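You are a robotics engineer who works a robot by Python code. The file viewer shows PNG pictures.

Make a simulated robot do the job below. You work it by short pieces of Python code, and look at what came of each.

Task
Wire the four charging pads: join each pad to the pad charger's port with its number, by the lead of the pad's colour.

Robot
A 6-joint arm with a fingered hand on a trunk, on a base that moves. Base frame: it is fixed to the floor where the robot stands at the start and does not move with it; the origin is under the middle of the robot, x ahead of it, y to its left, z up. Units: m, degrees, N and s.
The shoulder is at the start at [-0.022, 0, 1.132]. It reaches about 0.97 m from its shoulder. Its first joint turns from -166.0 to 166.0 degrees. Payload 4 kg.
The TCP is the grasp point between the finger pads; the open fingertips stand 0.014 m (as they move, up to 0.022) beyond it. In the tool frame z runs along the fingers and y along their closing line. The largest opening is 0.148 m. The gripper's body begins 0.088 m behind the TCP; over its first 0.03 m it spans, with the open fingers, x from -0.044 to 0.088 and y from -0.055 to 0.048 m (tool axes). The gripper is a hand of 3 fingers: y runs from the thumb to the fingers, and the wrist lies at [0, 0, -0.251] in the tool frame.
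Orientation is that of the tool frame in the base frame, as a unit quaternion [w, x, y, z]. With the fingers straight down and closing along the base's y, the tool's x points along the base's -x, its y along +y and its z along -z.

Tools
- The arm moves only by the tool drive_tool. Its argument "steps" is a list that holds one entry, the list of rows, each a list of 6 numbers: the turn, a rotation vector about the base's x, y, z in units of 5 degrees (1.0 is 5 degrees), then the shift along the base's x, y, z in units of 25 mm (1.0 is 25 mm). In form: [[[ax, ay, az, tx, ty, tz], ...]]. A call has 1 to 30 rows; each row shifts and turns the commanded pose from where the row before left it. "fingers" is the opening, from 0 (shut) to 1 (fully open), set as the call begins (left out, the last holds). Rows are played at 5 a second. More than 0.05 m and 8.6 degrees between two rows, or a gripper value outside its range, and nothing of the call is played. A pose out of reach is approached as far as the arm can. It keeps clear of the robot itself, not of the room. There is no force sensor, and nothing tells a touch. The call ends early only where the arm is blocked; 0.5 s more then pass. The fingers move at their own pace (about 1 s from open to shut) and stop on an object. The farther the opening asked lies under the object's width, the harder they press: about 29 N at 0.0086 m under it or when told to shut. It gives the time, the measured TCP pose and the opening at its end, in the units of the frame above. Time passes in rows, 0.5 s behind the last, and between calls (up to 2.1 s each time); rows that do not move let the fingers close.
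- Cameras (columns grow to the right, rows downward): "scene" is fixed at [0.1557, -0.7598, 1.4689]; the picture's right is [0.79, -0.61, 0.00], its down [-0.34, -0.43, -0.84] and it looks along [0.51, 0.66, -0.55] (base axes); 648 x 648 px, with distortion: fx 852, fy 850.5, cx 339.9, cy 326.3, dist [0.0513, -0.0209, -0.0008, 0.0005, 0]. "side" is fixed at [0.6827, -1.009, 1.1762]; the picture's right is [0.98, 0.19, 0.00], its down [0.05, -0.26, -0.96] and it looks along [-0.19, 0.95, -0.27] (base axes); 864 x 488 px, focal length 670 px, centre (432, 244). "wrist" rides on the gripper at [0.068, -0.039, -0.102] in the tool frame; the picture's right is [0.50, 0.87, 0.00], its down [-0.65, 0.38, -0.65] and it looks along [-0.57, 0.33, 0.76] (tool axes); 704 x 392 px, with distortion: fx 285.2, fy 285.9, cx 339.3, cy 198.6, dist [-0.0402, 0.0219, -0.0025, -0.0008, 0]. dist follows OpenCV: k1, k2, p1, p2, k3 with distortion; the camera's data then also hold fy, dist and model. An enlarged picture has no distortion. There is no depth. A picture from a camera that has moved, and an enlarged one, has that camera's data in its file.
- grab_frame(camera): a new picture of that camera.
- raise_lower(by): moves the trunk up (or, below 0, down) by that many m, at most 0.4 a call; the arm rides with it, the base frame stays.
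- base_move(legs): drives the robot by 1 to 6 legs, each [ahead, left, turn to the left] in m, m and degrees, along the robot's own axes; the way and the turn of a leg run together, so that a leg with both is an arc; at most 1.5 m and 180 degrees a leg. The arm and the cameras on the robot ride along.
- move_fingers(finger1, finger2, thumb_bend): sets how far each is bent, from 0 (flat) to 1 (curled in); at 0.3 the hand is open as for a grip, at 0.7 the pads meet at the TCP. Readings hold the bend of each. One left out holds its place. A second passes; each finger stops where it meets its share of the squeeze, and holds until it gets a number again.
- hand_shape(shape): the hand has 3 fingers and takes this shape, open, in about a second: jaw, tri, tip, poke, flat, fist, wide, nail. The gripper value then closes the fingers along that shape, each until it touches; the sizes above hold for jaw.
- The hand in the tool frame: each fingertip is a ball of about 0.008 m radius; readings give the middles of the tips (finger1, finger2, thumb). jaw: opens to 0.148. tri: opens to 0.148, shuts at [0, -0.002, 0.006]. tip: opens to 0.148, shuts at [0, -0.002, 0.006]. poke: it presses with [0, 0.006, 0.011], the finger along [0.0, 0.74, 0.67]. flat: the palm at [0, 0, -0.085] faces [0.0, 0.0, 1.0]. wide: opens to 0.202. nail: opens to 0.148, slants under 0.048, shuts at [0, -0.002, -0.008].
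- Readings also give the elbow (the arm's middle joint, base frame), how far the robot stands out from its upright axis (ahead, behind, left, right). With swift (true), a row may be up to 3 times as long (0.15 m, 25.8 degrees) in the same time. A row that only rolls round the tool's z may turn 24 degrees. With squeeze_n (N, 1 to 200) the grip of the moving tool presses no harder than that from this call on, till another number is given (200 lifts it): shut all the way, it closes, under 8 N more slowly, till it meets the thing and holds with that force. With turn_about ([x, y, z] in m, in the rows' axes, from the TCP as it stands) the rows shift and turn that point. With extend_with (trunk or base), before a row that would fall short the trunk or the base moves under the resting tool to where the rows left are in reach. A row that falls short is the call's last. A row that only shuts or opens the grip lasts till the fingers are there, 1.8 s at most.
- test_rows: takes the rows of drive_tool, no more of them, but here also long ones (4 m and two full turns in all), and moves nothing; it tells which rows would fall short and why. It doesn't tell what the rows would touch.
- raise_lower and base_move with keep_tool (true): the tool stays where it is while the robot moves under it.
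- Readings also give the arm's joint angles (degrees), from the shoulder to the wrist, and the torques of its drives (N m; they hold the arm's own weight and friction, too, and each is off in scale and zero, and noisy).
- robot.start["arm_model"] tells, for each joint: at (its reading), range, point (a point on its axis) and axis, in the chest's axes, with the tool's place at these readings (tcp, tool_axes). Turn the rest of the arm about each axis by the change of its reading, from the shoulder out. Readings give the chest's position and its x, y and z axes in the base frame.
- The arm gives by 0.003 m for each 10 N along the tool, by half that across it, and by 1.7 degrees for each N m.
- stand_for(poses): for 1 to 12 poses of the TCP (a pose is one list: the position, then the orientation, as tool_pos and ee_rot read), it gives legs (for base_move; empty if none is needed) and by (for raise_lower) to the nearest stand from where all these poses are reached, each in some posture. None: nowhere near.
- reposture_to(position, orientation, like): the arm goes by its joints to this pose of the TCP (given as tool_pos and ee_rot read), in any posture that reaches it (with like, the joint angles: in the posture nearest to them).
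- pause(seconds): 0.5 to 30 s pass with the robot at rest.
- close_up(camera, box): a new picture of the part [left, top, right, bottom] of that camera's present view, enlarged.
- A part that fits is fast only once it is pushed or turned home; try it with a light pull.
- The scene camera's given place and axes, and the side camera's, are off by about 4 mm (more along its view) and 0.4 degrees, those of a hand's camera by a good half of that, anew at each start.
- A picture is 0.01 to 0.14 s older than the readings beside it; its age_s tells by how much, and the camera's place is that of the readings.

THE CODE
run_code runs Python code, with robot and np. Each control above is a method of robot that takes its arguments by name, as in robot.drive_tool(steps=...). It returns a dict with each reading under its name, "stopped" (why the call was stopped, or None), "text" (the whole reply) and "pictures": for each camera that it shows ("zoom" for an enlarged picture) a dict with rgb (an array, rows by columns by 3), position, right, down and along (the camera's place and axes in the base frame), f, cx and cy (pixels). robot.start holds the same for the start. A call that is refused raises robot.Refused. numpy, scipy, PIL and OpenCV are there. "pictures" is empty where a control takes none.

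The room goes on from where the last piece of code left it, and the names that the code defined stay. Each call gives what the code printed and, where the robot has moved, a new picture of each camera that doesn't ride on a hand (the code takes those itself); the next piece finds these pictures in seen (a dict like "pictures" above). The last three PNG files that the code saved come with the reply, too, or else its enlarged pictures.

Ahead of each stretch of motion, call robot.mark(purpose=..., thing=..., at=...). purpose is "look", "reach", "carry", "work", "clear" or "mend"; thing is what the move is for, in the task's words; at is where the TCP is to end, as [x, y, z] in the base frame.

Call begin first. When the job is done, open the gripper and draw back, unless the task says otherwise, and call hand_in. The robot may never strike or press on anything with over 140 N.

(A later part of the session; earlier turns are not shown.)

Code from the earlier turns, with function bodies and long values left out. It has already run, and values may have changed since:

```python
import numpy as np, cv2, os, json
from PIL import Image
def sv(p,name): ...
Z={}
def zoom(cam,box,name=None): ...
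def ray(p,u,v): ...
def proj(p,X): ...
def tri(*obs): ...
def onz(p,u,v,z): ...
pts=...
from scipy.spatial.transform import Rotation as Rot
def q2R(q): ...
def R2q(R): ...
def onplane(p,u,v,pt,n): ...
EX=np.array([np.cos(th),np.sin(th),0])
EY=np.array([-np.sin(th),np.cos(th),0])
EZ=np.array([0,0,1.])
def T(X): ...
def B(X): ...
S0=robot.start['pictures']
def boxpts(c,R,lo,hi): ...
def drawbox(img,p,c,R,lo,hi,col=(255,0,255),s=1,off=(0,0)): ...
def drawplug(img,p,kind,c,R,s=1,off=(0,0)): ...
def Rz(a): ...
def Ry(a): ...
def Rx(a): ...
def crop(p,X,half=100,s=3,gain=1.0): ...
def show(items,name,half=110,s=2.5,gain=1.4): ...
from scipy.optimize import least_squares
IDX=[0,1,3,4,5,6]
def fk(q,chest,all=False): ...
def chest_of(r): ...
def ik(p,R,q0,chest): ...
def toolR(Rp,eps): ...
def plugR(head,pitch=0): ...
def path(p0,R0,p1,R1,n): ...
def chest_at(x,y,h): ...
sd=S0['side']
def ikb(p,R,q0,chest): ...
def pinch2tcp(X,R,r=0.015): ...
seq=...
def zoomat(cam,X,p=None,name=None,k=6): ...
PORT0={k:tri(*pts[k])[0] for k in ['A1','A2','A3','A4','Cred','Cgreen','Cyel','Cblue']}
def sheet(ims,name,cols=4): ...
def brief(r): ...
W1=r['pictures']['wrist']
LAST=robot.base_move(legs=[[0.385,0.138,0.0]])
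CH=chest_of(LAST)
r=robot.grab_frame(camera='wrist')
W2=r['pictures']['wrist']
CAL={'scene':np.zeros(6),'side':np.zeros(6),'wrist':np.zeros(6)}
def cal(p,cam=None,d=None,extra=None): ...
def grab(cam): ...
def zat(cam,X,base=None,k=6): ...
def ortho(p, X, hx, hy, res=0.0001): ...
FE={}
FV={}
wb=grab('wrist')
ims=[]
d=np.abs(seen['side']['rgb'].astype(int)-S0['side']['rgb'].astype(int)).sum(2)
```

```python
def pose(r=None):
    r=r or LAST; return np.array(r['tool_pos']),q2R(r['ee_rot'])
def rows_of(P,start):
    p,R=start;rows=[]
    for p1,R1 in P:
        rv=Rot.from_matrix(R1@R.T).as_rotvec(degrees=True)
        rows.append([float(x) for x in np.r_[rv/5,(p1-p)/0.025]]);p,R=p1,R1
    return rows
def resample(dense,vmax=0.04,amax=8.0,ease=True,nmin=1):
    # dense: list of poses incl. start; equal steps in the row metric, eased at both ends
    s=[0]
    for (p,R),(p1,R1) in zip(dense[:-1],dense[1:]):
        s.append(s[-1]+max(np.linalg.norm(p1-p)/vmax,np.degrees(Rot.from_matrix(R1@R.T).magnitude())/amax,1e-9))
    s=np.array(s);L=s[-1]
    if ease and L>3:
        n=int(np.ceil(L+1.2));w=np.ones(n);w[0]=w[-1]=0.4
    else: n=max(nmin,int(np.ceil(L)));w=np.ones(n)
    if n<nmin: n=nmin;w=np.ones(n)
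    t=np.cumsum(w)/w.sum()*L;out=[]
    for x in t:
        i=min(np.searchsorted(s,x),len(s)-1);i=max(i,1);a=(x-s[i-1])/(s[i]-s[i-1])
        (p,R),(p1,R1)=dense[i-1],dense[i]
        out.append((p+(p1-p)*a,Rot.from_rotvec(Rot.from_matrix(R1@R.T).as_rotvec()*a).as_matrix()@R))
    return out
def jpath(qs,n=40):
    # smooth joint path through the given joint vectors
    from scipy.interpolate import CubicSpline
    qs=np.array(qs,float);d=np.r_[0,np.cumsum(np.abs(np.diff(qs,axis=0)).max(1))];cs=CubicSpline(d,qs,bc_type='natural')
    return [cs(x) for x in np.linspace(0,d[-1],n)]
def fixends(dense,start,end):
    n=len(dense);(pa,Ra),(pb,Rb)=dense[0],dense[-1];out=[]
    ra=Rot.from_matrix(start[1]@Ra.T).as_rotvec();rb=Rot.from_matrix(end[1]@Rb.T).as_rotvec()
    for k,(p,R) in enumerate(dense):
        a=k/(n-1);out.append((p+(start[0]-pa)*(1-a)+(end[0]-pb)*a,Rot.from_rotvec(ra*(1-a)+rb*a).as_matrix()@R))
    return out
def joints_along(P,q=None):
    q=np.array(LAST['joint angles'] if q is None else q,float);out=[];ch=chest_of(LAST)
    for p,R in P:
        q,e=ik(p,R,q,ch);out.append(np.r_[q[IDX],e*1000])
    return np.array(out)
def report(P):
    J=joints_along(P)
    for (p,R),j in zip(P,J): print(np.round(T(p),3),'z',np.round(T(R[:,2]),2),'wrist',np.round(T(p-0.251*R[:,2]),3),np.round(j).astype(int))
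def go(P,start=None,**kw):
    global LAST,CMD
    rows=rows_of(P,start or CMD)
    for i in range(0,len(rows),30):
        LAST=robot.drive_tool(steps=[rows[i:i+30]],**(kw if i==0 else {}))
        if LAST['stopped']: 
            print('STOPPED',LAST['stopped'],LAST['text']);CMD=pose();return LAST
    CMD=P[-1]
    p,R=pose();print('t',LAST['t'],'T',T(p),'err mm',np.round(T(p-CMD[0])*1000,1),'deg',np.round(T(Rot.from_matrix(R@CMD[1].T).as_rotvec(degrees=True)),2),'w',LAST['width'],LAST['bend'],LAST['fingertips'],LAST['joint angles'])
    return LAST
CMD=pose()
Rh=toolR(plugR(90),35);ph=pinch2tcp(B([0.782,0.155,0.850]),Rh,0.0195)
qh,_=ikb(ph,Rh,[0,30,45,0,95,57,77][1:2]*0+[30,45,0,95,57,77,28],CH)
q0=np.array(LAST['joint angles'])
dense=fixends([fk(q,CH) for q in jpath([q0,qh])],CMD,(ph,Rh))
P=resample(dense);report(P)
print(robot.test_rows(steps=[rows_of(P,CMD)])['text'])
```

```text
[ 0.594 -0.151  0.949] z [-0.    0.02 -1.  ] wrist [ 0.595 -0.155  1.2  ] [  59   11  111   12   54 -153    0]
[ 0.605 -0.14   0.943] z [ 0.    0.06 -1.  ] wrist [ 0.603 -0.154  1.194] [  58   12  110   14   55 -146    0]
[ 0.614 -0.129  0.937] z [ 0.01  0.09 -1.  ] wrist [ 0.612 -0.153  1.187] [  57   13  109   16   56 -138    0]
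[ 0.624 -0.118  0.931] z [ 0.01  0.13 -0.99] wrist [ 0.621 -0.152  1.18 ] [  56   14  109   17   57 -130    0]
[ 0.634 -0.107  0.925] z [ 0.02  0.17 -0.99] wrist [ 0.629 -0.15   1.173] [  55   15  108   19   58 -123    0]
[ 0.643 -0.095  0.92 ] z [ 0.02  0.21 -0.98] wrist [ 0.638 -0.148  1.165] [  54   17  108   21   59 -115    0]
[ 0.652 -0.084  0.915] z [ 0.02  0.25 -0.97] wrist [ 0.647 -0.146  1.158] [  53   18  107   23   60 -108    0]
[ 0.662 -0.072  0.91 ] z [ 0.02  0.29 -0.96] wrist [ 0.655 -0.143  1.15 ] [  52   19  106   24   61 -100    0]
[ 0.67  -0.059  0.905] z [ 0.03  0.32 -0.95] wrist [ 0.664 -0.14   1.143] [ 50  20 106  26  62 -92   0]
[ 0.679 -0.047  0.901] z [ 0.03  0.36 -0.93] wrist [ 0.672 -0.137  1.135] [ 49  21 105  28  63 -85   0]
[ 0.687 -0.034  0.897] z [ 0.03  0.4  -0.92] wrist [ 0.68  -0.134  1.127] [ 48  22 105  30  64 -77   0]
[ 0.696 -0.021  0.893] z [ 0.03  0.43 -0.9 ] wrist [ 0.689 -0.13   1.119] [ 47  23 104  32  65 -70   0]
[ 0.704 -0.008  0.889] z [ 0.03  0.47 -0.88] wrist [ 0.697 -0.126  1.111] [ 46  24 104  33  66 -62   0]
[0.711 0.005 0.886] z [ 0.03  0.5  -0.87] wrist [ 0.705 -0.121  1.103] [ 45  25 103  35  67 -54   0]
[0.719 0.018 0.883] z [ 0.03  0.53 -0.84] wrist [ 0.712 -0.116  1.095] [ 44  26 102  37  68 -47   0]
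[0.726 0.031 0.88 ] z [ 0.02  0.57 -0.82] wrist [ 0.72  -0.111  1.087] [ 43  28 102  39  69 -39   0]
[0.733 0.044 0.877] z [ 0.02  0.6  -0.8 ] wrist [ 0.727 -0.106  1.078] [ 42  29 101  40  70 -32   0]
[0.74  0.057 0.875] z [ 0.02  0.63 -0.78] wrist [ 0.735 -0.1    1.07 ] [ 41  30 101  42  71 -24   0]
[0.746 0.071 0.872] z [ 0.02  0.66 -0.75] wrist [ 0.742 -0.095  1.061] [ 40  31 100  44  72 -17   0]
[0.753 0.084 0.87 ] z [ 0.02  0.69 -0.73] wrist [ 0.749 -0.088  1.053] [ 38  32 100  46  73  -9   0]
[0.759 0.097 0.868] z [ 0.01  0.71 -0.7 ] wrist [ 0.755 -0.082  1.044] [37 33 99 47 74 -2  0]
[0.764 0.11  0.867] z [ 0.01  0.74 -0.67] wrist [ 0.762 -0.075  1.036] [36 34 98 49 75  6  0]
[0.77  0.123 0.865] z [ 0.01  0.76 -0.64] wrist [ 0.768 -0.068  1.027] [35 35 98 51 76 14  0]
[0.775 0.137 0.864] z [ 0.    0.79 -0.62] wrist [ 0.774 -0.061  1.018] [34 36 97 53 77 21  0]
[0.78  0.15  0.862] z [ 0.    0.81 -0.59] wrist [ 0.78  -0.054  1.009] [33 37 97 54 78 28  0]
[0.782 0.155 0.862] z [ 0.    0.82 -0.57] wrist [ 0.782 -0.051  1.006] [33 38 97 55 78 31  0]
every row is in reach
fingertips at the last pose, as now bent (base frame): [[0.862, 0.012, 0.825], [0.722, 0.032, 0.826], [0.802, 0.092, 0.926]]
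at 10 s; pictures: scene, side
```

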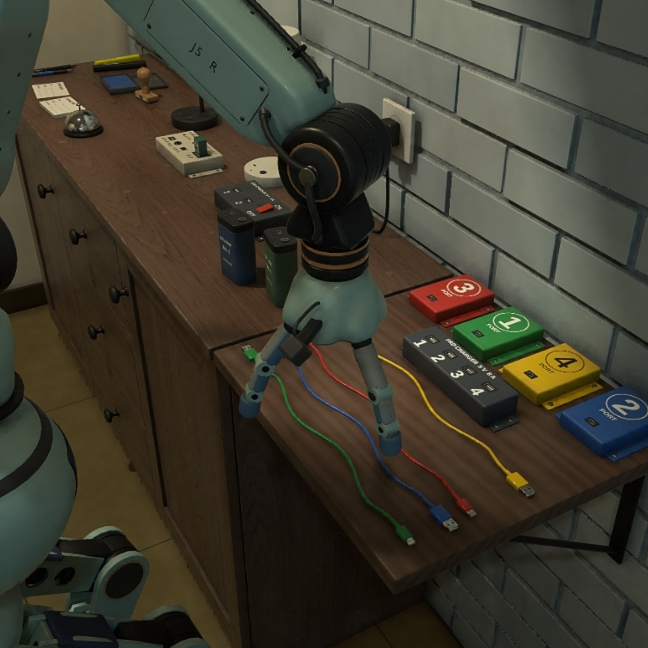

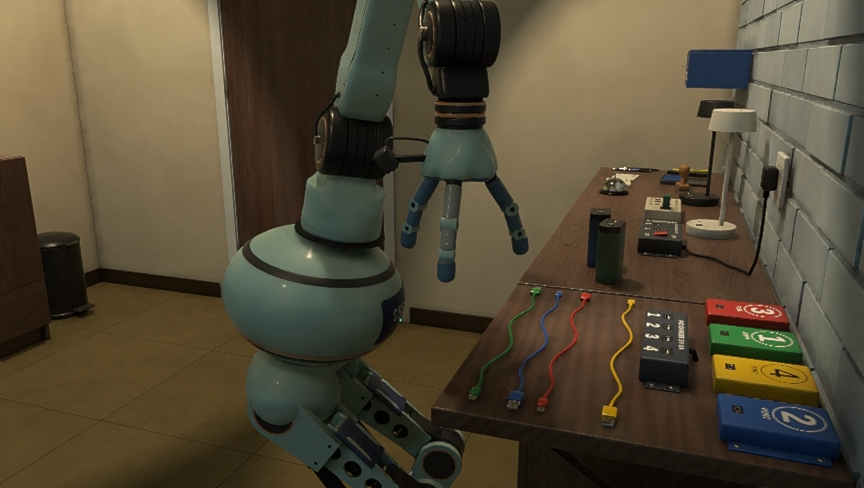

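```python
FE['hY']=tri(*pts['yelA holeL'])[0]/2+tri(*pts['yelA holeR'])[0]/2
FE['hB']=tri(*pts['bluA holeL'])[0]/2+tri(*pts['bluA holeR'])[0]/2
FE['hG']=onz(Z['b1'],101,227,0.8005);FE['hR']=onz(Z['b1'],415,128,0.8005)
for k in ('hY','hB','hG','hR'):
    for cam in ('scene','side'): FV[k,cam,0]=zat(cam,FE[k])
    FV[k,'wrist',1]=zat('wrist',FE[k],wb)
def tips(r=None):
    r=r or LAST;p,R=pose(r);return p+np.array(r['fingertips'])@R.T
HV={}
def handviews(i):
    HV[i]=dict(r=LAST,v=[(j,zat(cam,X)) for cam in ('scene','side') for j,X in enumerate(tips())])
handviews(1)
go(P[:8],fingers=0.155)
def wristviews(i,keys=None):
    wb=grab('wrist');h,w=wb['rgb'].shape[:2]
    for k,X in FE.items():
        if keys and k not in keys: continue
        u,v=proj(wb,X)[0]
        if (X-wb['position'])@wb['along']>0.03 and 10<u<w-10 and 10<v<h-10 and (X-wb['position'])@wb['along']/np.linalg.norm(X-wb['position'])>0.5: FV[k,'wrist',i]=zat('wrist',X,wb,k=4)
    return wb
wb=wristviews(2);sv(wb,'w.png');handviews(2)
```

```text
t 12.4 T [ 0.6592 -0.0727  0.9106] err mm [-2.3 -1.1  0.7] deg [-0.17 -0.1  -0.06] w 0.0288 [0.63, 0.63, 0.61] [[0.0175, 0.0104, 0.0061], [-0.0179, 0.0114, 0.0064], [0.0003, -0.0262, 0.006]] [51.5, 18.6, 0.0, 106.6, 24.3, 61.2, -99.8]
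at 12 s; pictures: scene, side, w.png
```

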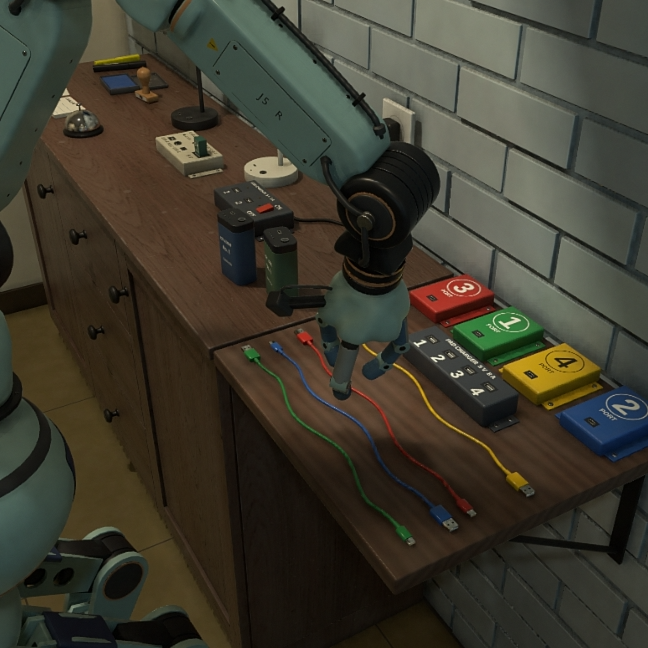

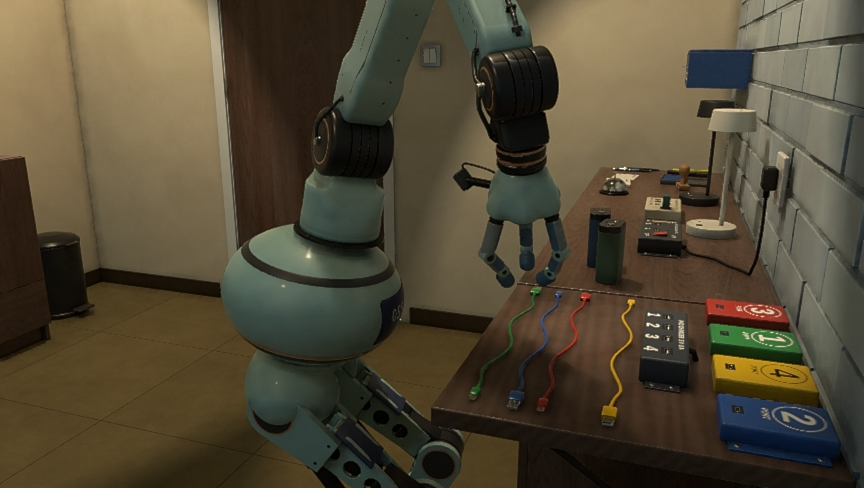

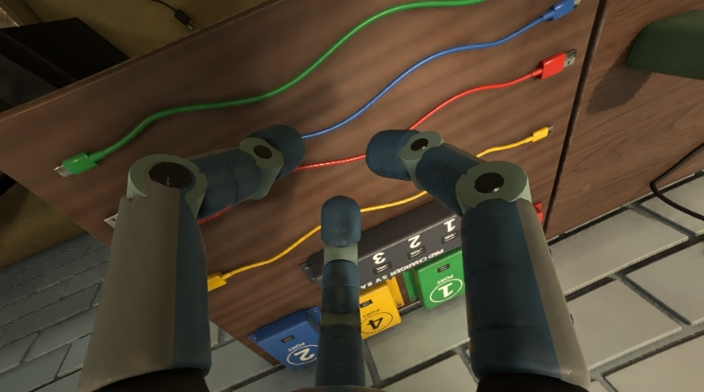

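```python
zoom('side',[450,195,594,300],'h6')
def gray(im): 
    g=im.astype(np.float32).mean(2);return g
def match(k,key,hx=0.010,hy=0.010,srch=0.013,res=0.0001):
    X=FE[k]
    if k[0]=='h': hx,hy=0.005,0.005
    ref=gray(ortho(cal(FV[k,'scene',0]),X,hx,hy,res))
    p=cal(FV[key]);img=gray(ortho(p,X,hx+srch,hy+srch,res))
    ref=cv2.GaussianBlur(ref,(0,0),1.5);img=cv2.GaussianBlur(img,(0,0),1.5)
    m=cv2.matchTemplate(img,ref,cv2.TM_CCOEFF_NORMED);i,j=np.unravel_index(m.argmax(),m.shape)
    di=dj=0
    if 0<i<m.shape[0]-1: di=0.5*(m[i-1,j]-m[i+1,j])/(m[i-1,j]-2*m[i,j]+m[i+1,j])
    if 0<j<m.shape[1]-1: dj=0.5*(m[i,j-1]-m[i,j+1])/(m[i,j-1]-2*m[i,j]+m[i,j+1])
    n=(m.shape[0]-1)/2
    Y=X-(i+di-n)*res*EX-(j+dj-n)*res*EY
    return proj(p,Y)[0],float(m.max()),T(Y-X)[:2]*1000
OBS={}
def matchall(srch=0.013,thr=0.85,verbose=True,only=None):
    for key in FV:
        if only and key[2] not in only: continue
        k=key[0];uv,sc,d=match(k,key,srch=srch)
        if sc>(thr if k[0]!='h' else 0.7): OBS[key]=uv
        else: OBS.pop(key,None)
        if verbose and key[1]!='scene': print(key,round(sc,2),np.round(d,1),end='; ')
matchall()
```

```text
('d1', 'side', 0) 0.99 [1.2 3.8]; ('d2', 'side', 0) 0.99 [1.2 3.8]; ('d3', 'side', 0) 0.99 [1.2 3.4]; ('d4', 'side', 0) 0.99 [1.2 3.4]; ('pCred', 'side', 0) 0.97 [1.3 3.5]; ('nCred', 'side', 0) 0.99 [1.4 3.2]; ('pCgreen', 'side', 0) 0.98 [1.6 2.8]; ('nCgreen', 'side', 0) 0.99 [1.7 2.5]; ('pCyel', 'side', 0) 0.99 [1.2 3.3]; ('nCyel', 'side', 0) 0.99 [1.3 2.9]; ('pCblue', 'side', 0) 0.99 [1.2 2.7]; ('nCblue', 'side', 0) 1.0 [1.5 2.3]; ('txt', 'side', 0) 0.97 [1.4 3.2]; ('d1', 'wrist', 1) 0.23 [-1.9 -8.6]; ('d2', 'wrist', 1) 0.97 [12.4 -5. ]; ('d3', 'wrist', 1) 0.97 [11.8 -6.1]; ('d4', 'wrist', 1) 0.98 [11.3 -7. ]; ('pCred', 'wrist',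 1) 0.1 [ 9.7 13. ]; ('nCred', 'wrist', 1) 0.5 [-2.9  2.4]; ('pCgreen', 'wrist', 1) 0.22 [-2.  -5.3]; ('nCgreen', 'wrist', 1) 0.76 [12.1 -6.1]; ('pCyel', 'wrist', 1) 0.22 [ -9.4 -11.9]; ('nCyel', 'wrist', 1) 0.48 [13.  -6.8]; ('pCblue', 'wrist', 1) 0.08 [-13.  13.]; ('nCblue', 'wrist', 1) 0.29 [ 1.3 -7.8]; ('txt', 'wrist', 1) 0.88 [13.  -5.9]; ('hY', 'side', 0) 0.64 [1.6 2.2]; ('hY', 'wrist', 1) 0.95 [ 7.6 -9.2]; ('hB', 'side', 0) 0.69 [1.6 2.7]; ('hB', 'wrist', 1) 0.93 [ 4.9 -7.5]; ('hG', 'side', 0) 0.61 [1.5 3.8]; ('hG', 'wrist', 1) 0.55 [7.4 0.5]; ('hR', 'side', 0) 0.73 [-7.8 -7.9]; ('hR', 'wrist', 1) 0.78 [-7.7 -0.4]; ('d1', 'wrist', 2) 0.54 [13.  -8.1]; ('d2', 'wrist', 2) 0.57 [13.  -8.8]; ('d3', 'wrist', 2) 0.79 [ 13.  -11.1]; ('d4', 'wrist', 2) 0.48 [-10.4   5.8]; ('pCred', 'wrist', 2) 0.09 [ 9.5 -8. ]; ('nCred', 'wrist', 2) 0.24 [-11.1  -4.3]; ('pCgreen', 'wrist', 2) 0.23 [  1.7 -11.3]; ('nCgreen', 'wrist', 2) 0.54 [ 13. -11.]; ('pCyel', 'wrist', 2) 0.3 [-12.  -11.8]; ('nCyel', 'wrist', 2) 0.32 [ 7.2 -6.2]; ('pCblue', 'wrist', 2) 0.19 [-10.5   0.1]; ('nCblue', 'wrist', 2) 0.56 [ 13. -13.]; ('txt', 'wrist', 2) 0.31 [ 13. -11.]; ('hY', 'wrist', 2) 0.28 [10.7  8.1]; ('hB', 'wrist', 2) 0.52 [  4.4 -11. ]; ('hR', 'wrist', 2) 0.79 [-5.8 -2.3];
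at 12 s; pictures: zh6.png
```

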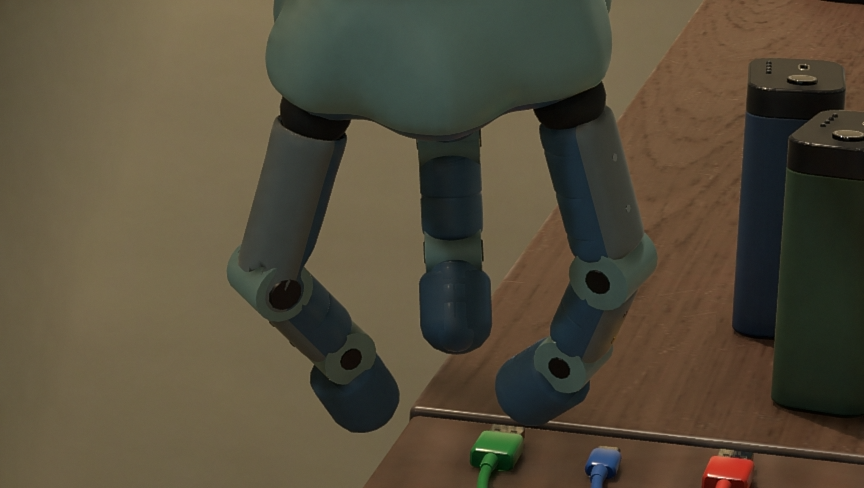

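```python
for k in ('hG','hR'):
    FE.pop(k)
    for key in [x for x in FV if x[0]==k]: FV.pop(key);OBS.pop(key,None)
matchall(srch=0.022,thr=0.88,only=[1,2])
FE0={k:v.copy() for k,v in FE.items()}
EXTRA=[]   # (picture, tool-frame point, reading, uv, sigma_m)
VD={}
def ba(verbose=True):
    keys=list(FE);vids=sorted({key[2] for key in OBS if key[1]=='wrist'})
    def unpack(x):
        C={c:x[6*i:6*i+6] for i,c in enumerate(['scene','side','wrist'])};o=18
        F={k:x[o+3*i:o+3*i+3] for i,k in enumerate(keys)};o+=3*len(keys)
        V={v:x[o+6*i:o+6*i+6] for i,v in enumerate(vids)};return C,F,V
    def res(x,parts=False):
        C,F,V=unpack(x);r=[];pr=[]
        for key,uv in OBS.items():
            k,cam,i=key
            p=cal(FV[key],d=C[cam],extra=V[i] if cam=='wrist' else None)
            e=(proj(p,F[k])[0]-uv)/p['f']*np.linalg.norm(F[k]-p['position']);r.append(e/(0.0001 if k[0]!='h' else 0.0004));pr.append((key,e*1000))
        for p,X,uv,sg in EXTRA:
            p=cal(p,d=C[p['cam']]);e=(proj(p,X)[0]-uv)/p['f']*np.linalg.norm(X-p['position']);r.append(e/sg);pr.append((('tip',p['cam']),e*1000))
        for c,s in (('scene',1),('side',1),('wrist',0.6)):
            r.append(C[c]/(s*np.array([.007,.007,.007,.004,.004,.008])))
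        for v in vids: r.append(V[v]/np.array([.0012,.0012,.0012,.0004,.0004,.0004]))
        for grp in ([k for k in keys if k[0] in 'dt'],[k for k in keys if k[0] in 'pn']):
            z=np.array([F[k][2] for k in grp]);r.append((z-z.mean())/0.00005)
        return pr if parts else np.concatenate(r)
    x0=np.r_[CAL['scene'],CAL['side'],CAL['wrist'],np.concatenate([FE[k] for k in keys]),np.zeros(6*len(vids))]
    s=least_squares(res,x0,loss='soft_l1',f_scale=2,x_scale=0.001)
    C,F,V=unpack(s.x);cov=np.linalg.inv(s.jac.T@s.jac);sd_=np.sqrt(np.diag(cov))
    for c in C: CAL[c]=C[c].copy();print(c,np.round(np.degrees(C[c][:3]),2),np.round(C[c][3:]*1000,1))
    for k in F: FE[k]=F[k].copy()
    VD.update(V)
    if verbose:
        for v in V: print('view',v,np.round(np.degrees(V[v][:3]),2),np.round(V[v][3:]*1000,1))
        for k in F: print(k,T(F[k]),np.round(T(F[k]-FE0[k])*1000,1),end='\n')
        print('sd of first feature mm',sd_[18:21]*1000,'cost',s.cost)
        print([(k,np.round(e,2).tolist()) for k,e in res(s.x,True) if np.abs(e).max()>0.25])
print();ba()
```

```text
('d1', 'wrist', 1) 0.28 [-14.8  22. ]; ('d2', 'wrist', 1) 0.97 [12.4 -5. ]; ('d3', 'wrist', 1) 0.97 [11.8 -6.1]; ('d4', 'wrist', 1) 0.98 [11.3 -7. ]; ('pCred', 'wrist', 1) 0.15 [22.   0.3]; ('nCred', 'wrist', 1) 0.56 [-19.4  -5.3]; ('pCgreen', 'wrist', 1) 0.96 [17.  -5.7]; ('nCgreen', 'wrist', 1) 0.99 [18.5 -6. ]; ('pCyel', 'wrist', 1) 0.94 [15.8 -8.9]; ('nCyel', 'wrist', 1) 0.97 [17.  -9.3]; ('pCblue', 'wrist', 1) 0.12 [ 2.9 22. ]; ('nCblue', 'wrist', 1) 0.32 [ 22.  -21.6]; ('txt', 'wrist', 1) 0.96 [13.3 -5.9]; ('hY', 'wrist', 1) 0.95 [ 7.6 -9.2]; ('hB', 'wrist', 1) 0.93 [ 4.9 -7.5]; ('d1', 'wrist', 2) 0.94 [15.1 -8. ]; ('d2', 'wrist', 2) 0.94 [14.6 -9.7]; ('d3', 'wrist', 2) 0.94 [ 13.8 -11.1];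 ('d4', 'wrist', 2) 0.48 [-10.4   5.8]; ('pCred', 'wrist', 2) 0.12 [-22.  22.]; ('nCred', 'wrist', 2) 0.41 [19.9 -5.8]; ('pCgreen', 'wrist', 2) 0.92 [ 21.4 -10.5]; ('nCgreen', 'wrist', 2) 0.88 [ 22.  -10.8]; ('pCyel', 'wrist', 2) 0.88 [ 19.5 -15.1]; ('nCyel', 'wrist', 2) 0.95 [ 21.3 -15.8]; ('pCblue', 'wrist', 2) 0.91 [ 17.1 -18.6]; ('nCblue', 'wrist', 2) 0.96 [ 19.1 -19.5]; ('txt', 'wrist', 2) 0.91 [ 16.  -10.9]; ('hY', 'wrist', 2) 0.28 [10.7  8.1]; ('hB', 'wrist', 2) 0.52 [  4.4 -11. ]; 
scene [-0.21  0.51  0.12] [-1.1 -3.8  3.4]
side [ 0.11 -0.02 -0.14] [-1.1  0.9  1.5]
wrist [ 0.15  0.05 -0.24] [-1.8  0.1  1.8]
view 1 [0.01 0.03 0.06] [-0.   0.1 -0.1]
view 2 [ 0.   -0.03 -0.08] [-0.  -0.1  0.1]
d1 [0.8213 0.0175 0.8375] [ -0.7 -15.1   8.6]
d2 [ 0.8214 -0.022   0.8375] [ -0.7 -14.1   8.5]
d3 [ 0.8215 -0.0618  0.8375] [ -0.5 -12.9   8.1]
d4 [ 0.8214 -0.1016  0.8375] [ -0.5 -11.9   7.9]
pCred [0.9406 0.1182 0.8257] [ -3.7 -20.4  10.4]
nCred [0.9719 0.1179 0.8258] [ -4.3 -20.7  10.4]
pCgreen [0.9408 0.0111 0.8258] [ -3.  -16.6   9.4]
nCgreen [0.9723 0.0109 0.8257] [ -3.6 -16.8   9.4]
pCyel [ 0.9404 -0.0952  0.8258] [ -3.4 -14.2   9.3]
nCyel [ 0.9718 -0.0956  0.8258] [ -4.  -14.6   9.4]
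pCblue [ 0.9407 -0.2023  0.8257] [ -3.2 -11.5   8.7]
nCblue [ 0.9722 -0.2028  0.8258] [ -3.6 -12.    8.8]
txt [ 0.8549 -0.0422  0.8375] [ -1.1 -13.8   8.3]
hY [ 0.785  -0.2396  0.8098] [ 0.3 -8.4  7.2]
hB [ 0.6825 -0.2387  0.8097] [ 1.8 -7.2  6.6]
sd of first feature mm [1.7599 1.3811 2.9122] cost 16.901297679447104
[(('nCgreen', 'wrist', 2), [-0.01, 0.35])]
at 12 s; pictures: none, as the robot has not moved
```

```python
def drawball(im,p,X,s,off,r=0.008,col=(255,255,0)):
    uv=(proj(p,X)[0]-off+0.5)*s-0.5
    v=X-p['position'];dist=np.linalg.norm(v);v/=dist
    a=np.cross(v,EZ);a/=np.linalg.norm(a);b=np.cross(v,a)
    t=np.linspace(0,2*np.pi,48);C=(proj(p,X+r*(np.outer(np.cos(t),a)+np.outer(np.sin(t),b)))-off+0.5)*s-0.5
    cv2.polylines(im,[np.round(C*16).astype(np.int32)],True,col,1,cv2.LINE_AA,4)
    cv2.circle(im,tuple(np.round(uv).astype(int).tolist()),1,col,-1)
ims=[]
for i in (1,2):
    for j,p in HV[i]['v']:
        p=cal(p);X=tips(HV[i]['r'])[j]
        im,off=crop(p,X,100,1.4,1.7);drawball(im,p,X,1.4,np.array(off));ims.append(im)
sheet(ims,'o1.png',6)
wb=grab('wrist');ims=[]
for X in tips():
    p=zat('wrist',X,wb,k=3);im,off=crop(p,X,120,2,1.7);drawball(im,p,X,2,np.array(off));ims.append(im)
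sheet(ims,'o2.png',3)
```

```text
at 12 s; pictures: o1.png, o2.png
```

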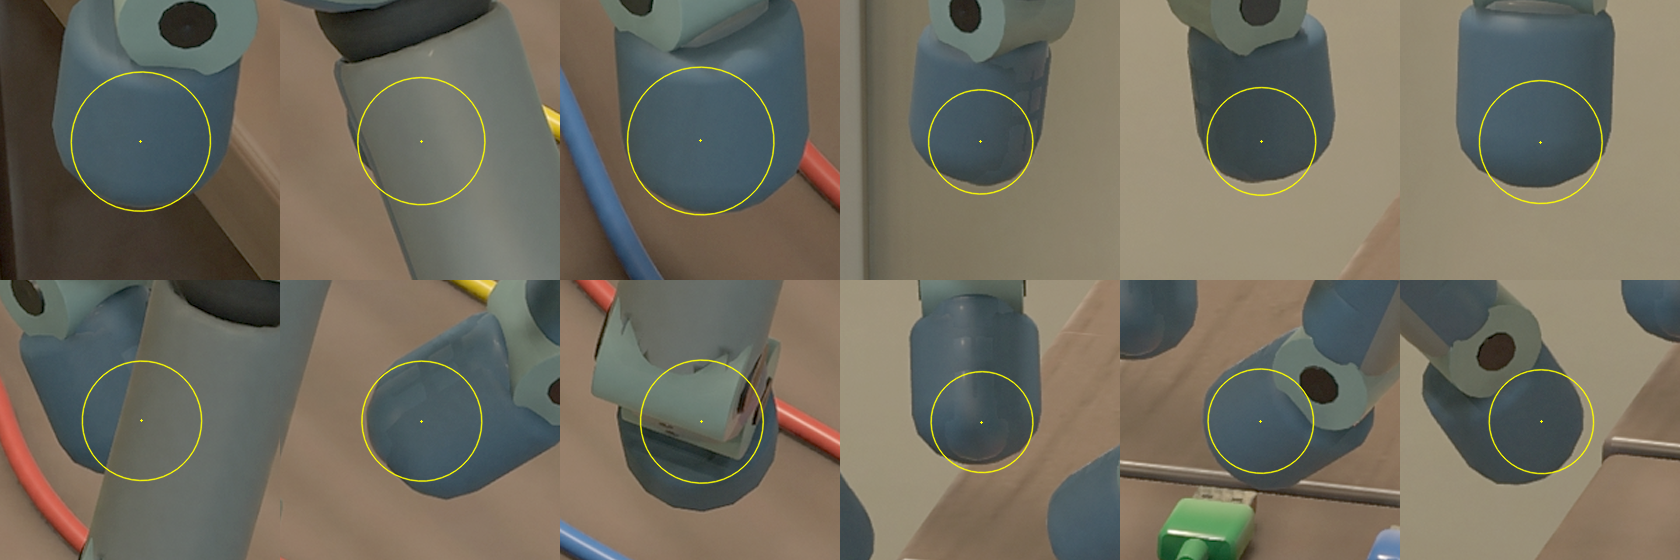

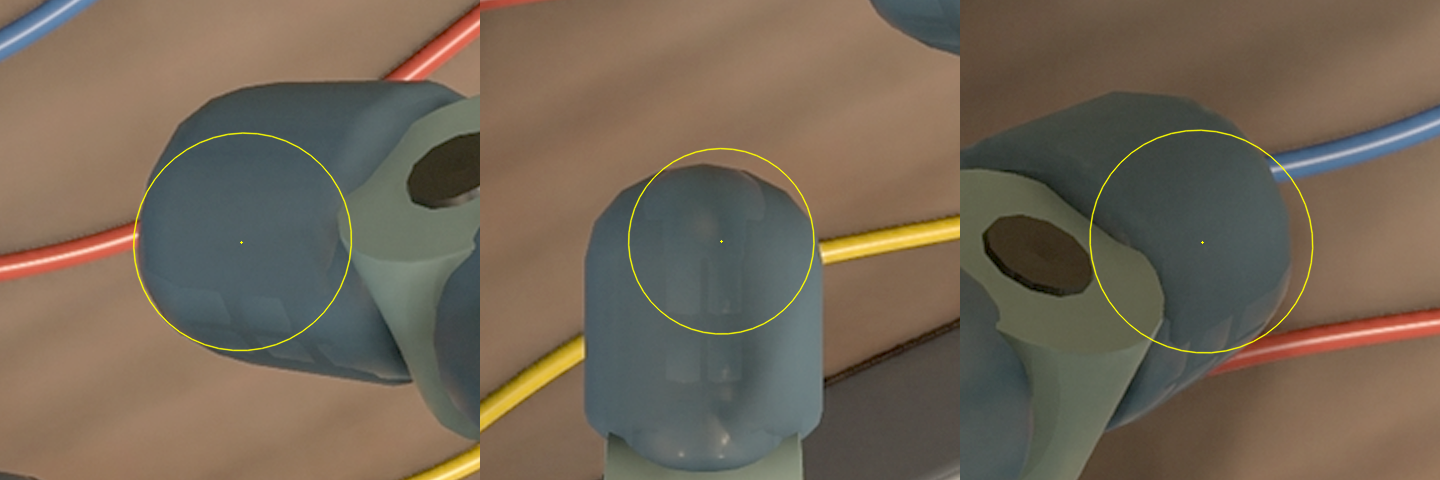

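```python
p,R=pose();h6=cal(Z['h6'],'side')
w3=zat('wrist',p+R@np.array([0,-0.04,-0.025]),wb,k=2.5);sv(w3,'o1.png')
for nm,a,b in [('th pip',(284,294),(168,176)),('th dip',(350,359),(262,151))]:
    X,e=tri((h6,*a),(wb,*b));print(nm,(X-p)@R,e)
rad=R@np.array([-0.866,0.5,0]); nrm=np.cross(rad,R[:,2]); 
if nrm@(h6['position']-p)<0: nrm=-nrm
for nm,(u,v),off in [('pip',(597,282),0.0092),('dip',(559,368),0.008),('base',(570,103),0.0)]:
    X=onplane(h6,u,v,p+nrm*off,nrm); print(nm,(X-p)@rad,(X-p)@R[:,2])
print(LAST['fingertips'])
```

```text
th pip [ 0.0005 -0.055  -0.0374] [0.003351850664659678, 0.003351850664659924]
th dip [ 0.002  -0.0348 -0.0081] [0.002318324189299709, 0.0023183241892998836]
pip 0.04943026659042971 -0.04163910278342386
dip 0.03657457152907364 -0.010025342797276297
base 0.03805357826715206 -0.08808576918035908
[[0.0175, 0.0104, 0.0061], [-0.0179, 0.0114, 0.0064], [0.0003, -0.0262, 0.006]]
at 12 s; pictures: o1.png
```

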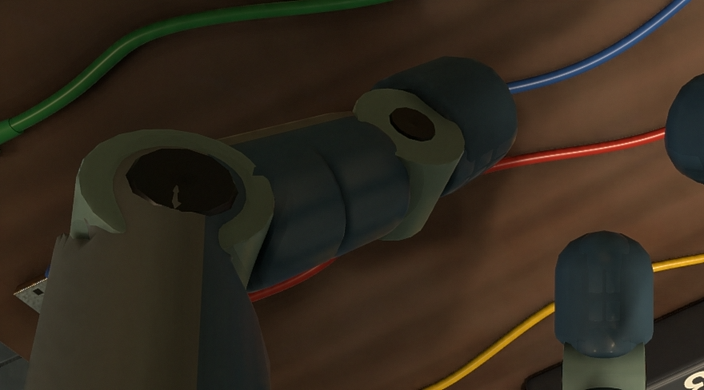

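```python
print(LAST['text'])
p,R=pose();bx,by,bh=LAST['robot x, y, heading']
box=boxpts(p,R,[-0.044,-0.048,-0.136],[0.044,0.048,-0.085])
print('box ahead',box[:,0].max()-bx,'right',by-box[:,1].min())
pips=np.array([[0.866*.05,.025,-.038],[-.866*.05,.025,-.038],[0,-.055,-.038]])@R.T+p
print('pip ahead',pips[:,0]-bx,'right',by-pips[:,1])
w=p-0.251*R[:,2];print('wrist',w[0]-bx,by-w[1])
print(R)
```

```text
t: 12.4
tool_pos: [0.642, -0.1665, 0.9106]
ee_rot: [-0.036, 0.468, 0.872, 0.139]
width: 0.0288
shape: jaw
bend: [0.63, 0.63, 0.61]
fingertips: [[0.0175, 0.0104, 0.0061], [-0.0179, 0.0114, 0.0064], [0.0003, -0.0262, 0.006]]
joint angles: [51.5, 18.6, 0.0, 106.6, 24.3, 61.2, -99.8]
joint torques: [1.77, -15.65, -0.46, -5.31, 0.21, 0.11, -0.01]
elbow: [0.4719, 0.0021, 1.3491]
joints allow a turn about the tool's z of: [270.0, -70.0]
trunk travel left (down, up): [-0.182, 0.135]
robot x, y, heading: [0.3504, 0.124, 0.0]
stands out: [0.349, 0.312, 0.363, 0.42]
chest position: [0.2847, 0.125, 1.0378]
chest axes: [[0.9827, -0.0016, -0.1851], [0.0016, 1.0, 0.0], [0.1851, -0.0003, 0.9827]]
box ahead 0.35014687632809177 right 0.3886409544761381
pip ahead [0.2855 0.3339 0.2436] right [0.253  0.3228 0.3298]
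wrist 0.2747031024224395 0.359802379440514
[[-0.5594  0.8262  0.0673]
 [ 0.8062  0.5233  0.2761]
 [ 0.1929  0.2087 -0.9588]]
at 12 s; pictures: none, as the robot has not moved
```

```python
def ports_update():
    global PORT,ZT
    PORT={}
    zc=np.mean([FE[k][2] for k in FE if k[0] in 'dt']);zp=np.mean([FE[k][2] for k in FE if k[0] in 'pn'])
    for k in PORT0:
        a,b=pts[k]
        PORT[k]=onz(cal(a[0],'scene'),a[1],a[2],zc if k[0]=='A' else zp)
    ZT=FE['hY'][2]/2+FE['hB'][2]/2-0.00625
    return zc,zp
ZC,ZP=ports_update();print(ZC,ZP,ZT,{k:T(v) for k,v in PORT.items()})
print('charger corners',[T(onz(cal(Z['a'],'scene'),*uv,ZC)) for uv in [(33,215),(110,187),(326,357),(240,392)]])
print('brick',T(tri((cal(Z['wa'],'scene'),314,86),(cal(Z['wb'],'side'),452,114))[0]))
X,e=tri((cal(Z['b2'],'scene'),320,175),(cal(Z['s2'],'side'),703,177)); print('yelC tip top',T(X),e)
def handpts(r12=0.017,rt=0.02):
    Ps=[];N=[]
    for d,r,nm in (((0.866,0.5),r12,'f1'),((-0.866,0.5),r12,'f2'),((0,-1),rt,'th')):
        J=[(0.037,-0.088,0.011),(0.054+(r-0.026)*0.4,-0.038,0.0095),(r+0.009,-0.009,0.0085),(r,0.006,0.008)]
        for (a,b),part in zip(zip(J[:-1],J[1:]),('prox','mid','tip')):
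            for t in np.linspace(0,1,5):
                rr,z,rad=np.array(a)*(1-t)+np.array(b)*t;Ps.append([d[0]*rr,d[1]*rr,z,rad]);N.append(nm+part)
    for x in np.linspace(-0.044,0.044,9):
        for y in np.linspace(-0.048,0.048,9):
            for z in np.linspace(-0.136,-0.085,6):
                if abs(x)>0.043 or abs(y)>0.047 or z>-0.086: Ps.append([x,y,z,0]);N.append('palm')
    Ps.append([0.072,-0.041,-0.108,0.02]);N.append('cam')
    Ps.append([0,0,-0.18,0.035]);N.append('flange');Ps.append([0,0,-0.251,0.05]);N.append('wrist')
    return np.array(Ps),N
def obstacles():
    a1,a4=T(PORT['A1']),T(PORT['A4']);O={'table':([0.59,-0.27,0.7],[1.02,1.5,ZT]),'wall':([WALL,-1,0],[2,2,3]),
     'charger':([a1[0]-0.029,a4[1]-0.028,0.7],[a1[0]+0.024,a1[1]+0.026,ZC]),'banks':([0.69,0.225,0.7],[0.77,0.38,ZT+0.105])}
    for k in ['Cred','Cgreen','Cyel','Cblue']:
        c=T(PORT[k]);O[k]=([c[0]-0.017,c[1]-0.036,0.7],[c[0]+0.093,c[1]+0.036,ZP])
    for k in DONE:
        c=T(PORT[k]);h=(0.004,0.008,0.023) if k[0]=='A' else (0.003,0.0055,0.018)
        O['plug'+k]=([c[0]-h[0],c[1]-h[1],c[2]],[c[0]+h[0],c[1]+h[1],c[2]+h[2]])
        O['sr'+k]=([c[0]-0.003,c[1]-0.003,c[2]],[c[0]+0.003,c[1]+0.003,c[2]+h[2]+0.009])
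    return O
DONE=[];WALL=1.013
def clear(P,r12=0.017,rt=0.02,thr=0.015):
    H,N=handpts(r12,rt);best={}
    for n,(p,R) in enumerate(P):
        Q=T(p+H[:,:3]@R.T)
        for k,(lo,hi) in obstacles().items():
            d=np.maximum(np.array(lo)-Q,Q-np.array(hi));dist=np.linalg.norm(np.maximum(d,0),axis=1)+np.minimum(d.max(1),0)-H[:,3]
            for i in np.where(dist<thr)[0]:
                if dist[i]<best.get((k,N[i]),(9,))[0]: best[k,N[i]]=(dist[i],n)
    print('clear:',{f'{a}/{b}':(round(float(v[0])*1000,1),v[1]) for (a,b),v in best.items()})
def plan_j(end,qguess,via=(),**kw):
    ch=chest_of(LAST);qe,e=ikb(*end,qguess,ch);assert e<1e-3,e
    qs=[np.array(LAST['joint angles'],float)]+list(via)+[qe]
    return resample(fixends([fk(q,ch) for q in jpath(qs)],CMD,end),**kw)
Rh=toolR(plugR(77),28);ph=pinch2tcp(B([0.783,0.138,ZT+0.008+0.028]),Rh,0.0205)
P=plan_j((ph,Rh),[30,45,0,95,57,77,28]);report(P);clear(P)
```

```text
0.837512847942578 0.8257549768629759 0.8034968235816909 {'A1': array([0.838 , 0.0163, 0.8375]), 'A2': array([ 0.8382, -0.0229,  0.8375]), 'A3': array([ 0.8384, -0.0627,  0.8375]), 'A4': array([ 0.838 , -0.1027,  0.8375]), 'Cred': array([0.91  , 0.1173, 0.8258]), 'Cgreen': array([0.9102, 0.0104, 0.8258]), 'Cyel': array([ 0.9096, -0.096 ,  0.8258]), 'Cblue': array([ 0.9099, -0.203 ,  0.8258])}
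charger corners [array([0.8076, 0.0403, 0.8375]), array([0.8581, 0.042 , 0.8375]), array([ 0.8617, -0.13  ,  0.8375]), array([ 0.8096, -0.1306,  0.8375])]
brick [1.0149 0.3415 1.0354]
yelC tip top [0.785  0.1576 0.8072] [0.00018597148835161088, 0.00018597148835165498]
[ 0.664 -0.067  0.908] z [ 0.03  0.3  -0.95] wrist [ 0.657 -0.143  1.147] [ 51  19 106  25  62 -97   0]
[ 0.671 -0.054  0.902] z [ 0.03  0.35 -0.94] wrist [ 0.663 -0.141  1.137] [ 50  20 106  28  63 -90   0]
[ 0.678 -0.042  0.897] z [ 0.04  0.39 -0.92] wrist [ 0.668 -0.139  1.128] [ 50  21 106  30  63 -83   0]
[ 0.685 -0.03   0.892] z [ 0.05  0.43 -0.9 ] wrist [ 0.673 -0.137  1.119] [ 49  23 106  32  64 -77   0]
[ 0.692 -0.017  0.888] z [ 0.05  0.47 -0.88] wrist [ 0.678 -0.135  1.109] [ 48  24 106  34  65 -70   0]
[ 0.699 -0.005  0.883] z [ 0.06  0.5  -0.86] wrist [ 0.683 -0.132  1.1  ] [ 47  25 105  37  66 -63   0]
[0.706 0.007 0.88 ] z [ 0.07  0.54 -0.84] wrist [ 0.688 -0.129  1.09 ] [ 47  26 105  39  67 -56   0]
[0.712 0.018 0.876] z [ 0.08  0.58 -0.81] wrist [ 0.693 -0.126  1.08 ] [ 46  27 105  41  68 -50   0]
[0.719 0.03  0.873] z [ 0.09  0.61 -0.79] wrist [ 0.697 -0.123  1.071] [ 45  28 105  43  69 -43   0]
[0.725 0.042 0.87 ] z [ 0.09  0.64 -0.76] wrist [ 0.701 -0.12   1.061] [ 44  29 105  46  70 -36   0]
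[0.732 0.053 0.868] z [ 0.1   0.67 -0.73] wrist [ 0.706 -0.116  1.051] [ 44  30 104  48  70 -29   0]
[0.738 0.064 0.865] z [ 0.11  0.7  -0.7 ] wrist [ 0.71  -0.112  1.042] [ 43  32 104  50  71 -23   0]
[0.744 0.074 0.863] z [ 0.12  0.73 -0.67] wrist [ 0.713 -0.108  1.032] [ 42  33 104  52  72 -16   0]
[0.75  0.085 0.861] z [ 0.13  0.75 -0.64] wrist [ 0.717 -0.104  1.022] [ 41  34 104  55  73  -9   0]
[0.757 0.095 0.859] z [ 0.14  0.78 -0.61] wrist [ 0.72  -0.1    1.013] [ 41  35 104  57  74  -3   0]
[0.763 0.105 0.857] z [ 0.16  0.8  -0.58] wrist [ 0.723 -0.096  1.003] [ 40  36 104  59  75   4   0]
[0.769 0.115 0.856] z [ 0.17  0.82 -0.55] wrist [ 0.726 -0.091  0.993] [ 39  37 103  61  76  11   0]
[0.775 0.124 0.854] z [ 0.18  0.84 -0.52] wrist [ 0.729 -0.086  0.983] [ 38  38 103  64  77  17   0]
[0.78  0.133 0.852] z [ 0.19  0.85 -0.48] wrist [ 0.732 -0.081  0.974] [ 38  39 103  66  78  24   0]
[0.783 0.137 0.852] z [ 0.2   0.86 -0.47] wrist [ 0.733 -0.079  0.97 ] [ 37  40 103  67  78  27   0]
clear: {'charger/palm': (13.0, 19)}
at 12 s; pictures: none, as the robot has not moved
```

```python
robot.mark(purpose='reach',thing='yellow lead, small plug',at=[float(x) for x in ph-[0,0,0.028]])
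go(P)
wb=wristviews(3);sv(wb,'w.png');handviews(3)
cC=B([0.785,0.151,ZT+0.003]);RC=plugR(90)
def views(X,kw=3):
    wb=grab('wrist');return [zat('scene',X),zat('side',X),zat('wrist',X,wb,k=kw)]
def show2(V,kind,c,R,name='o1.png',mm=22,size=520,gain=1.5,balls=True,port=None):
    ims=[]
    for p in V:
        p=cal(p);X=c-R[:,0]*0.004 if port is None else port+EZ*0.008
        half=mm*0.001*p['f']/((X-p['position'])@p['along']);s=size/(2*half)
        im,off=crop(p,X,half,s,gain);im=np.ascontiguousarray(cv2.copyMakeBorder(im,0,2,0,2,cv2.BORDER_CONSTANT)[:size,:size]);off=np.array(off)
        if kind: drawplug(im,p,kind,c,R,s,off)
        if balls:
            for t in tips(): drawball(im,p,t,s,off)
        ims.append(im)
    sheet(ims,name,len(ims))
DIM={'A':dict(w=0.016,t=0.008,L=0.022,mw=0.012,mt=0.0045,ml=0.012),'C':dict(w=0.011,t=0.006,L=0.017,mw=0.0083,mt=0.0025,ml=0.0065)}
V=views(cC);show2(V,'C',cC,RC)
```

```text
t 16.8 T [0.7809 0.1364 0.8513] err mm [-1.8 -0.3 -0.5] deg [-0.04  0.19  0.13] w 0.022 [0.64, 0.64, 0.64] [[0.0168, 0.0092, 0.0062], [-0.0171, 0.0085, 0.0063], [-0.0006, -0.0192, 0.0058]] [37.3, 39.6, 0.0, 102.9, 66.3, 77.9, 26.9]
at 17 s; pictures: scene, side, w.png, o1.png
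```

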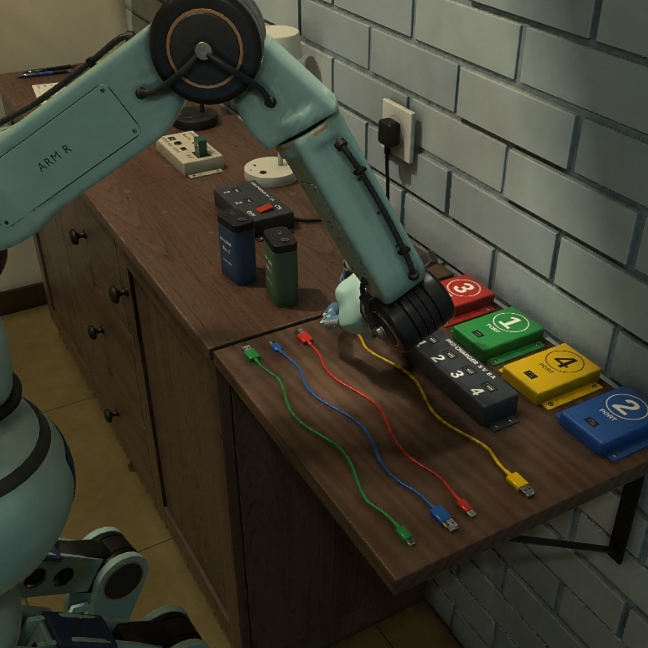

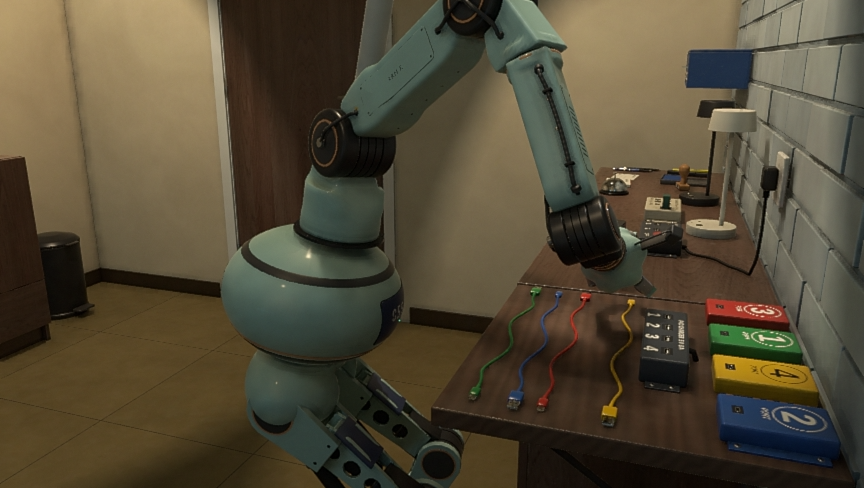

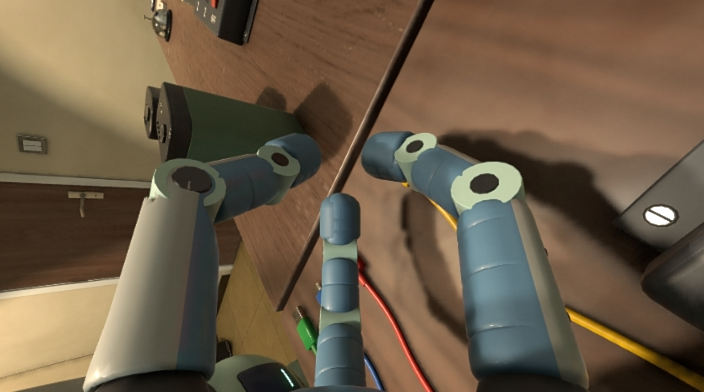

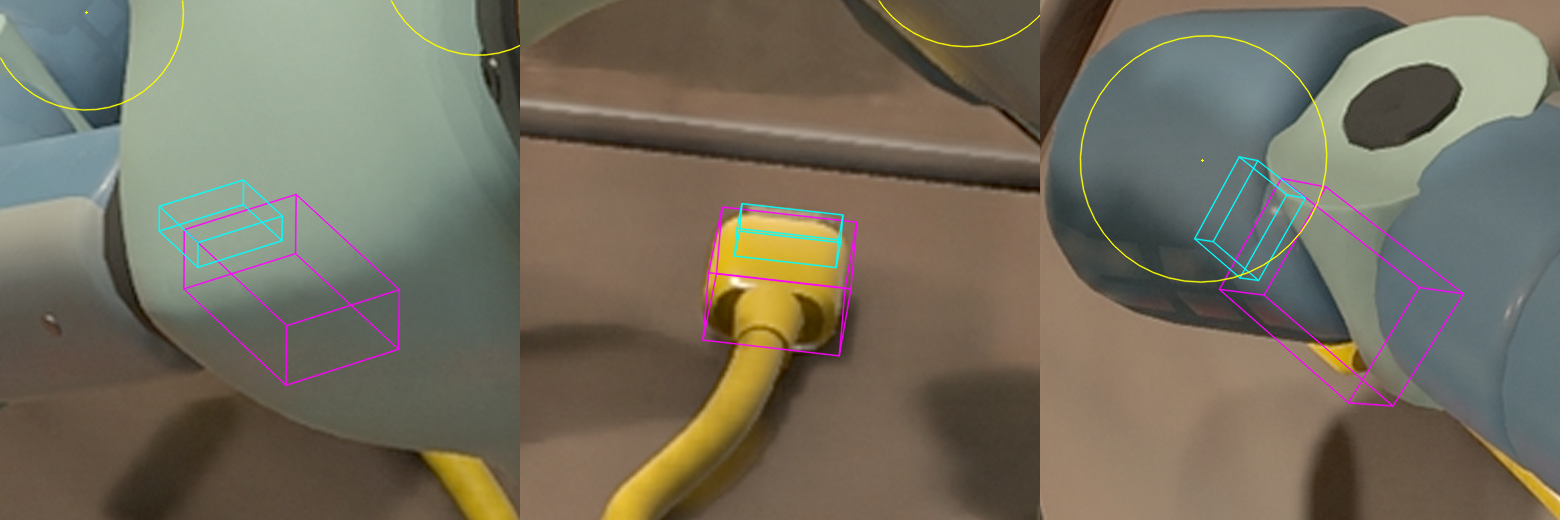

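```python
def pinch(r=None):
    t=tips(r);return (t[0]+t[1])/2
def line(p1,R1=None,vmax=0.012,amax=6,nmin=1,start=None):
    s=start or CMD;R1=s[1] if R1 is None else R1
    return resample([s]+path(s[0],s[1],p1,R1,20),vmax=vmax,amax=amax,nmin=nmin)
d=B([0.7855,0.1395,ZT+0.008+0.003])-pinch()
P=line(CMD[0]+d,vmax=0.008);clear(P);print(T(d))
go(P)
wb=grab('wrist');sv(wb,'w.png')
V=views(cC,kw=4);show2(V,'C',cC,RC);print(T(tips()));print(LAST['joint torques'])
```

```text
clear: {'charger/palm': (-0.4, 4), 'table/f1tip': (4.0, 4), 'table/f2tip': (4.0, 4), 'charger/f1prox': (5.5, 4), 'table/f1prox': (8.4, 4), 'table/f1mid': (6.5, 4), 'table/f2prox': (8.4, 4), 'table/f2mid': (6.5, 4)}
[ 0.0045  0.0018 -0.0261]
t 18.1 T [0.7855 0.1378 0.8258] err mm [-1.6 -0.6  0. ] deg [-0.15  0.04  0.15] w 0.022 [0.64, 0.64, 0.64] [[0.0168, 0.0092, 0.0062], [-0.0171, 0.0085, 0.0063], [-0.0006, -0.0192, 0.0058]] [36.6, 43.0, 0.0, 101.5, 67.4, 76.7, 25.0]
[[0.8022 0.1352 0.8148]
 [0.7692 0.1432 0.8153]
 [0.7881 0.1518 0.84  ]]
[1.67, -20.0, -0.85, -3.01, 0.78, 0.62, -0.12]
at 18 s; pictures: scene, side, w.png, o1.png
```

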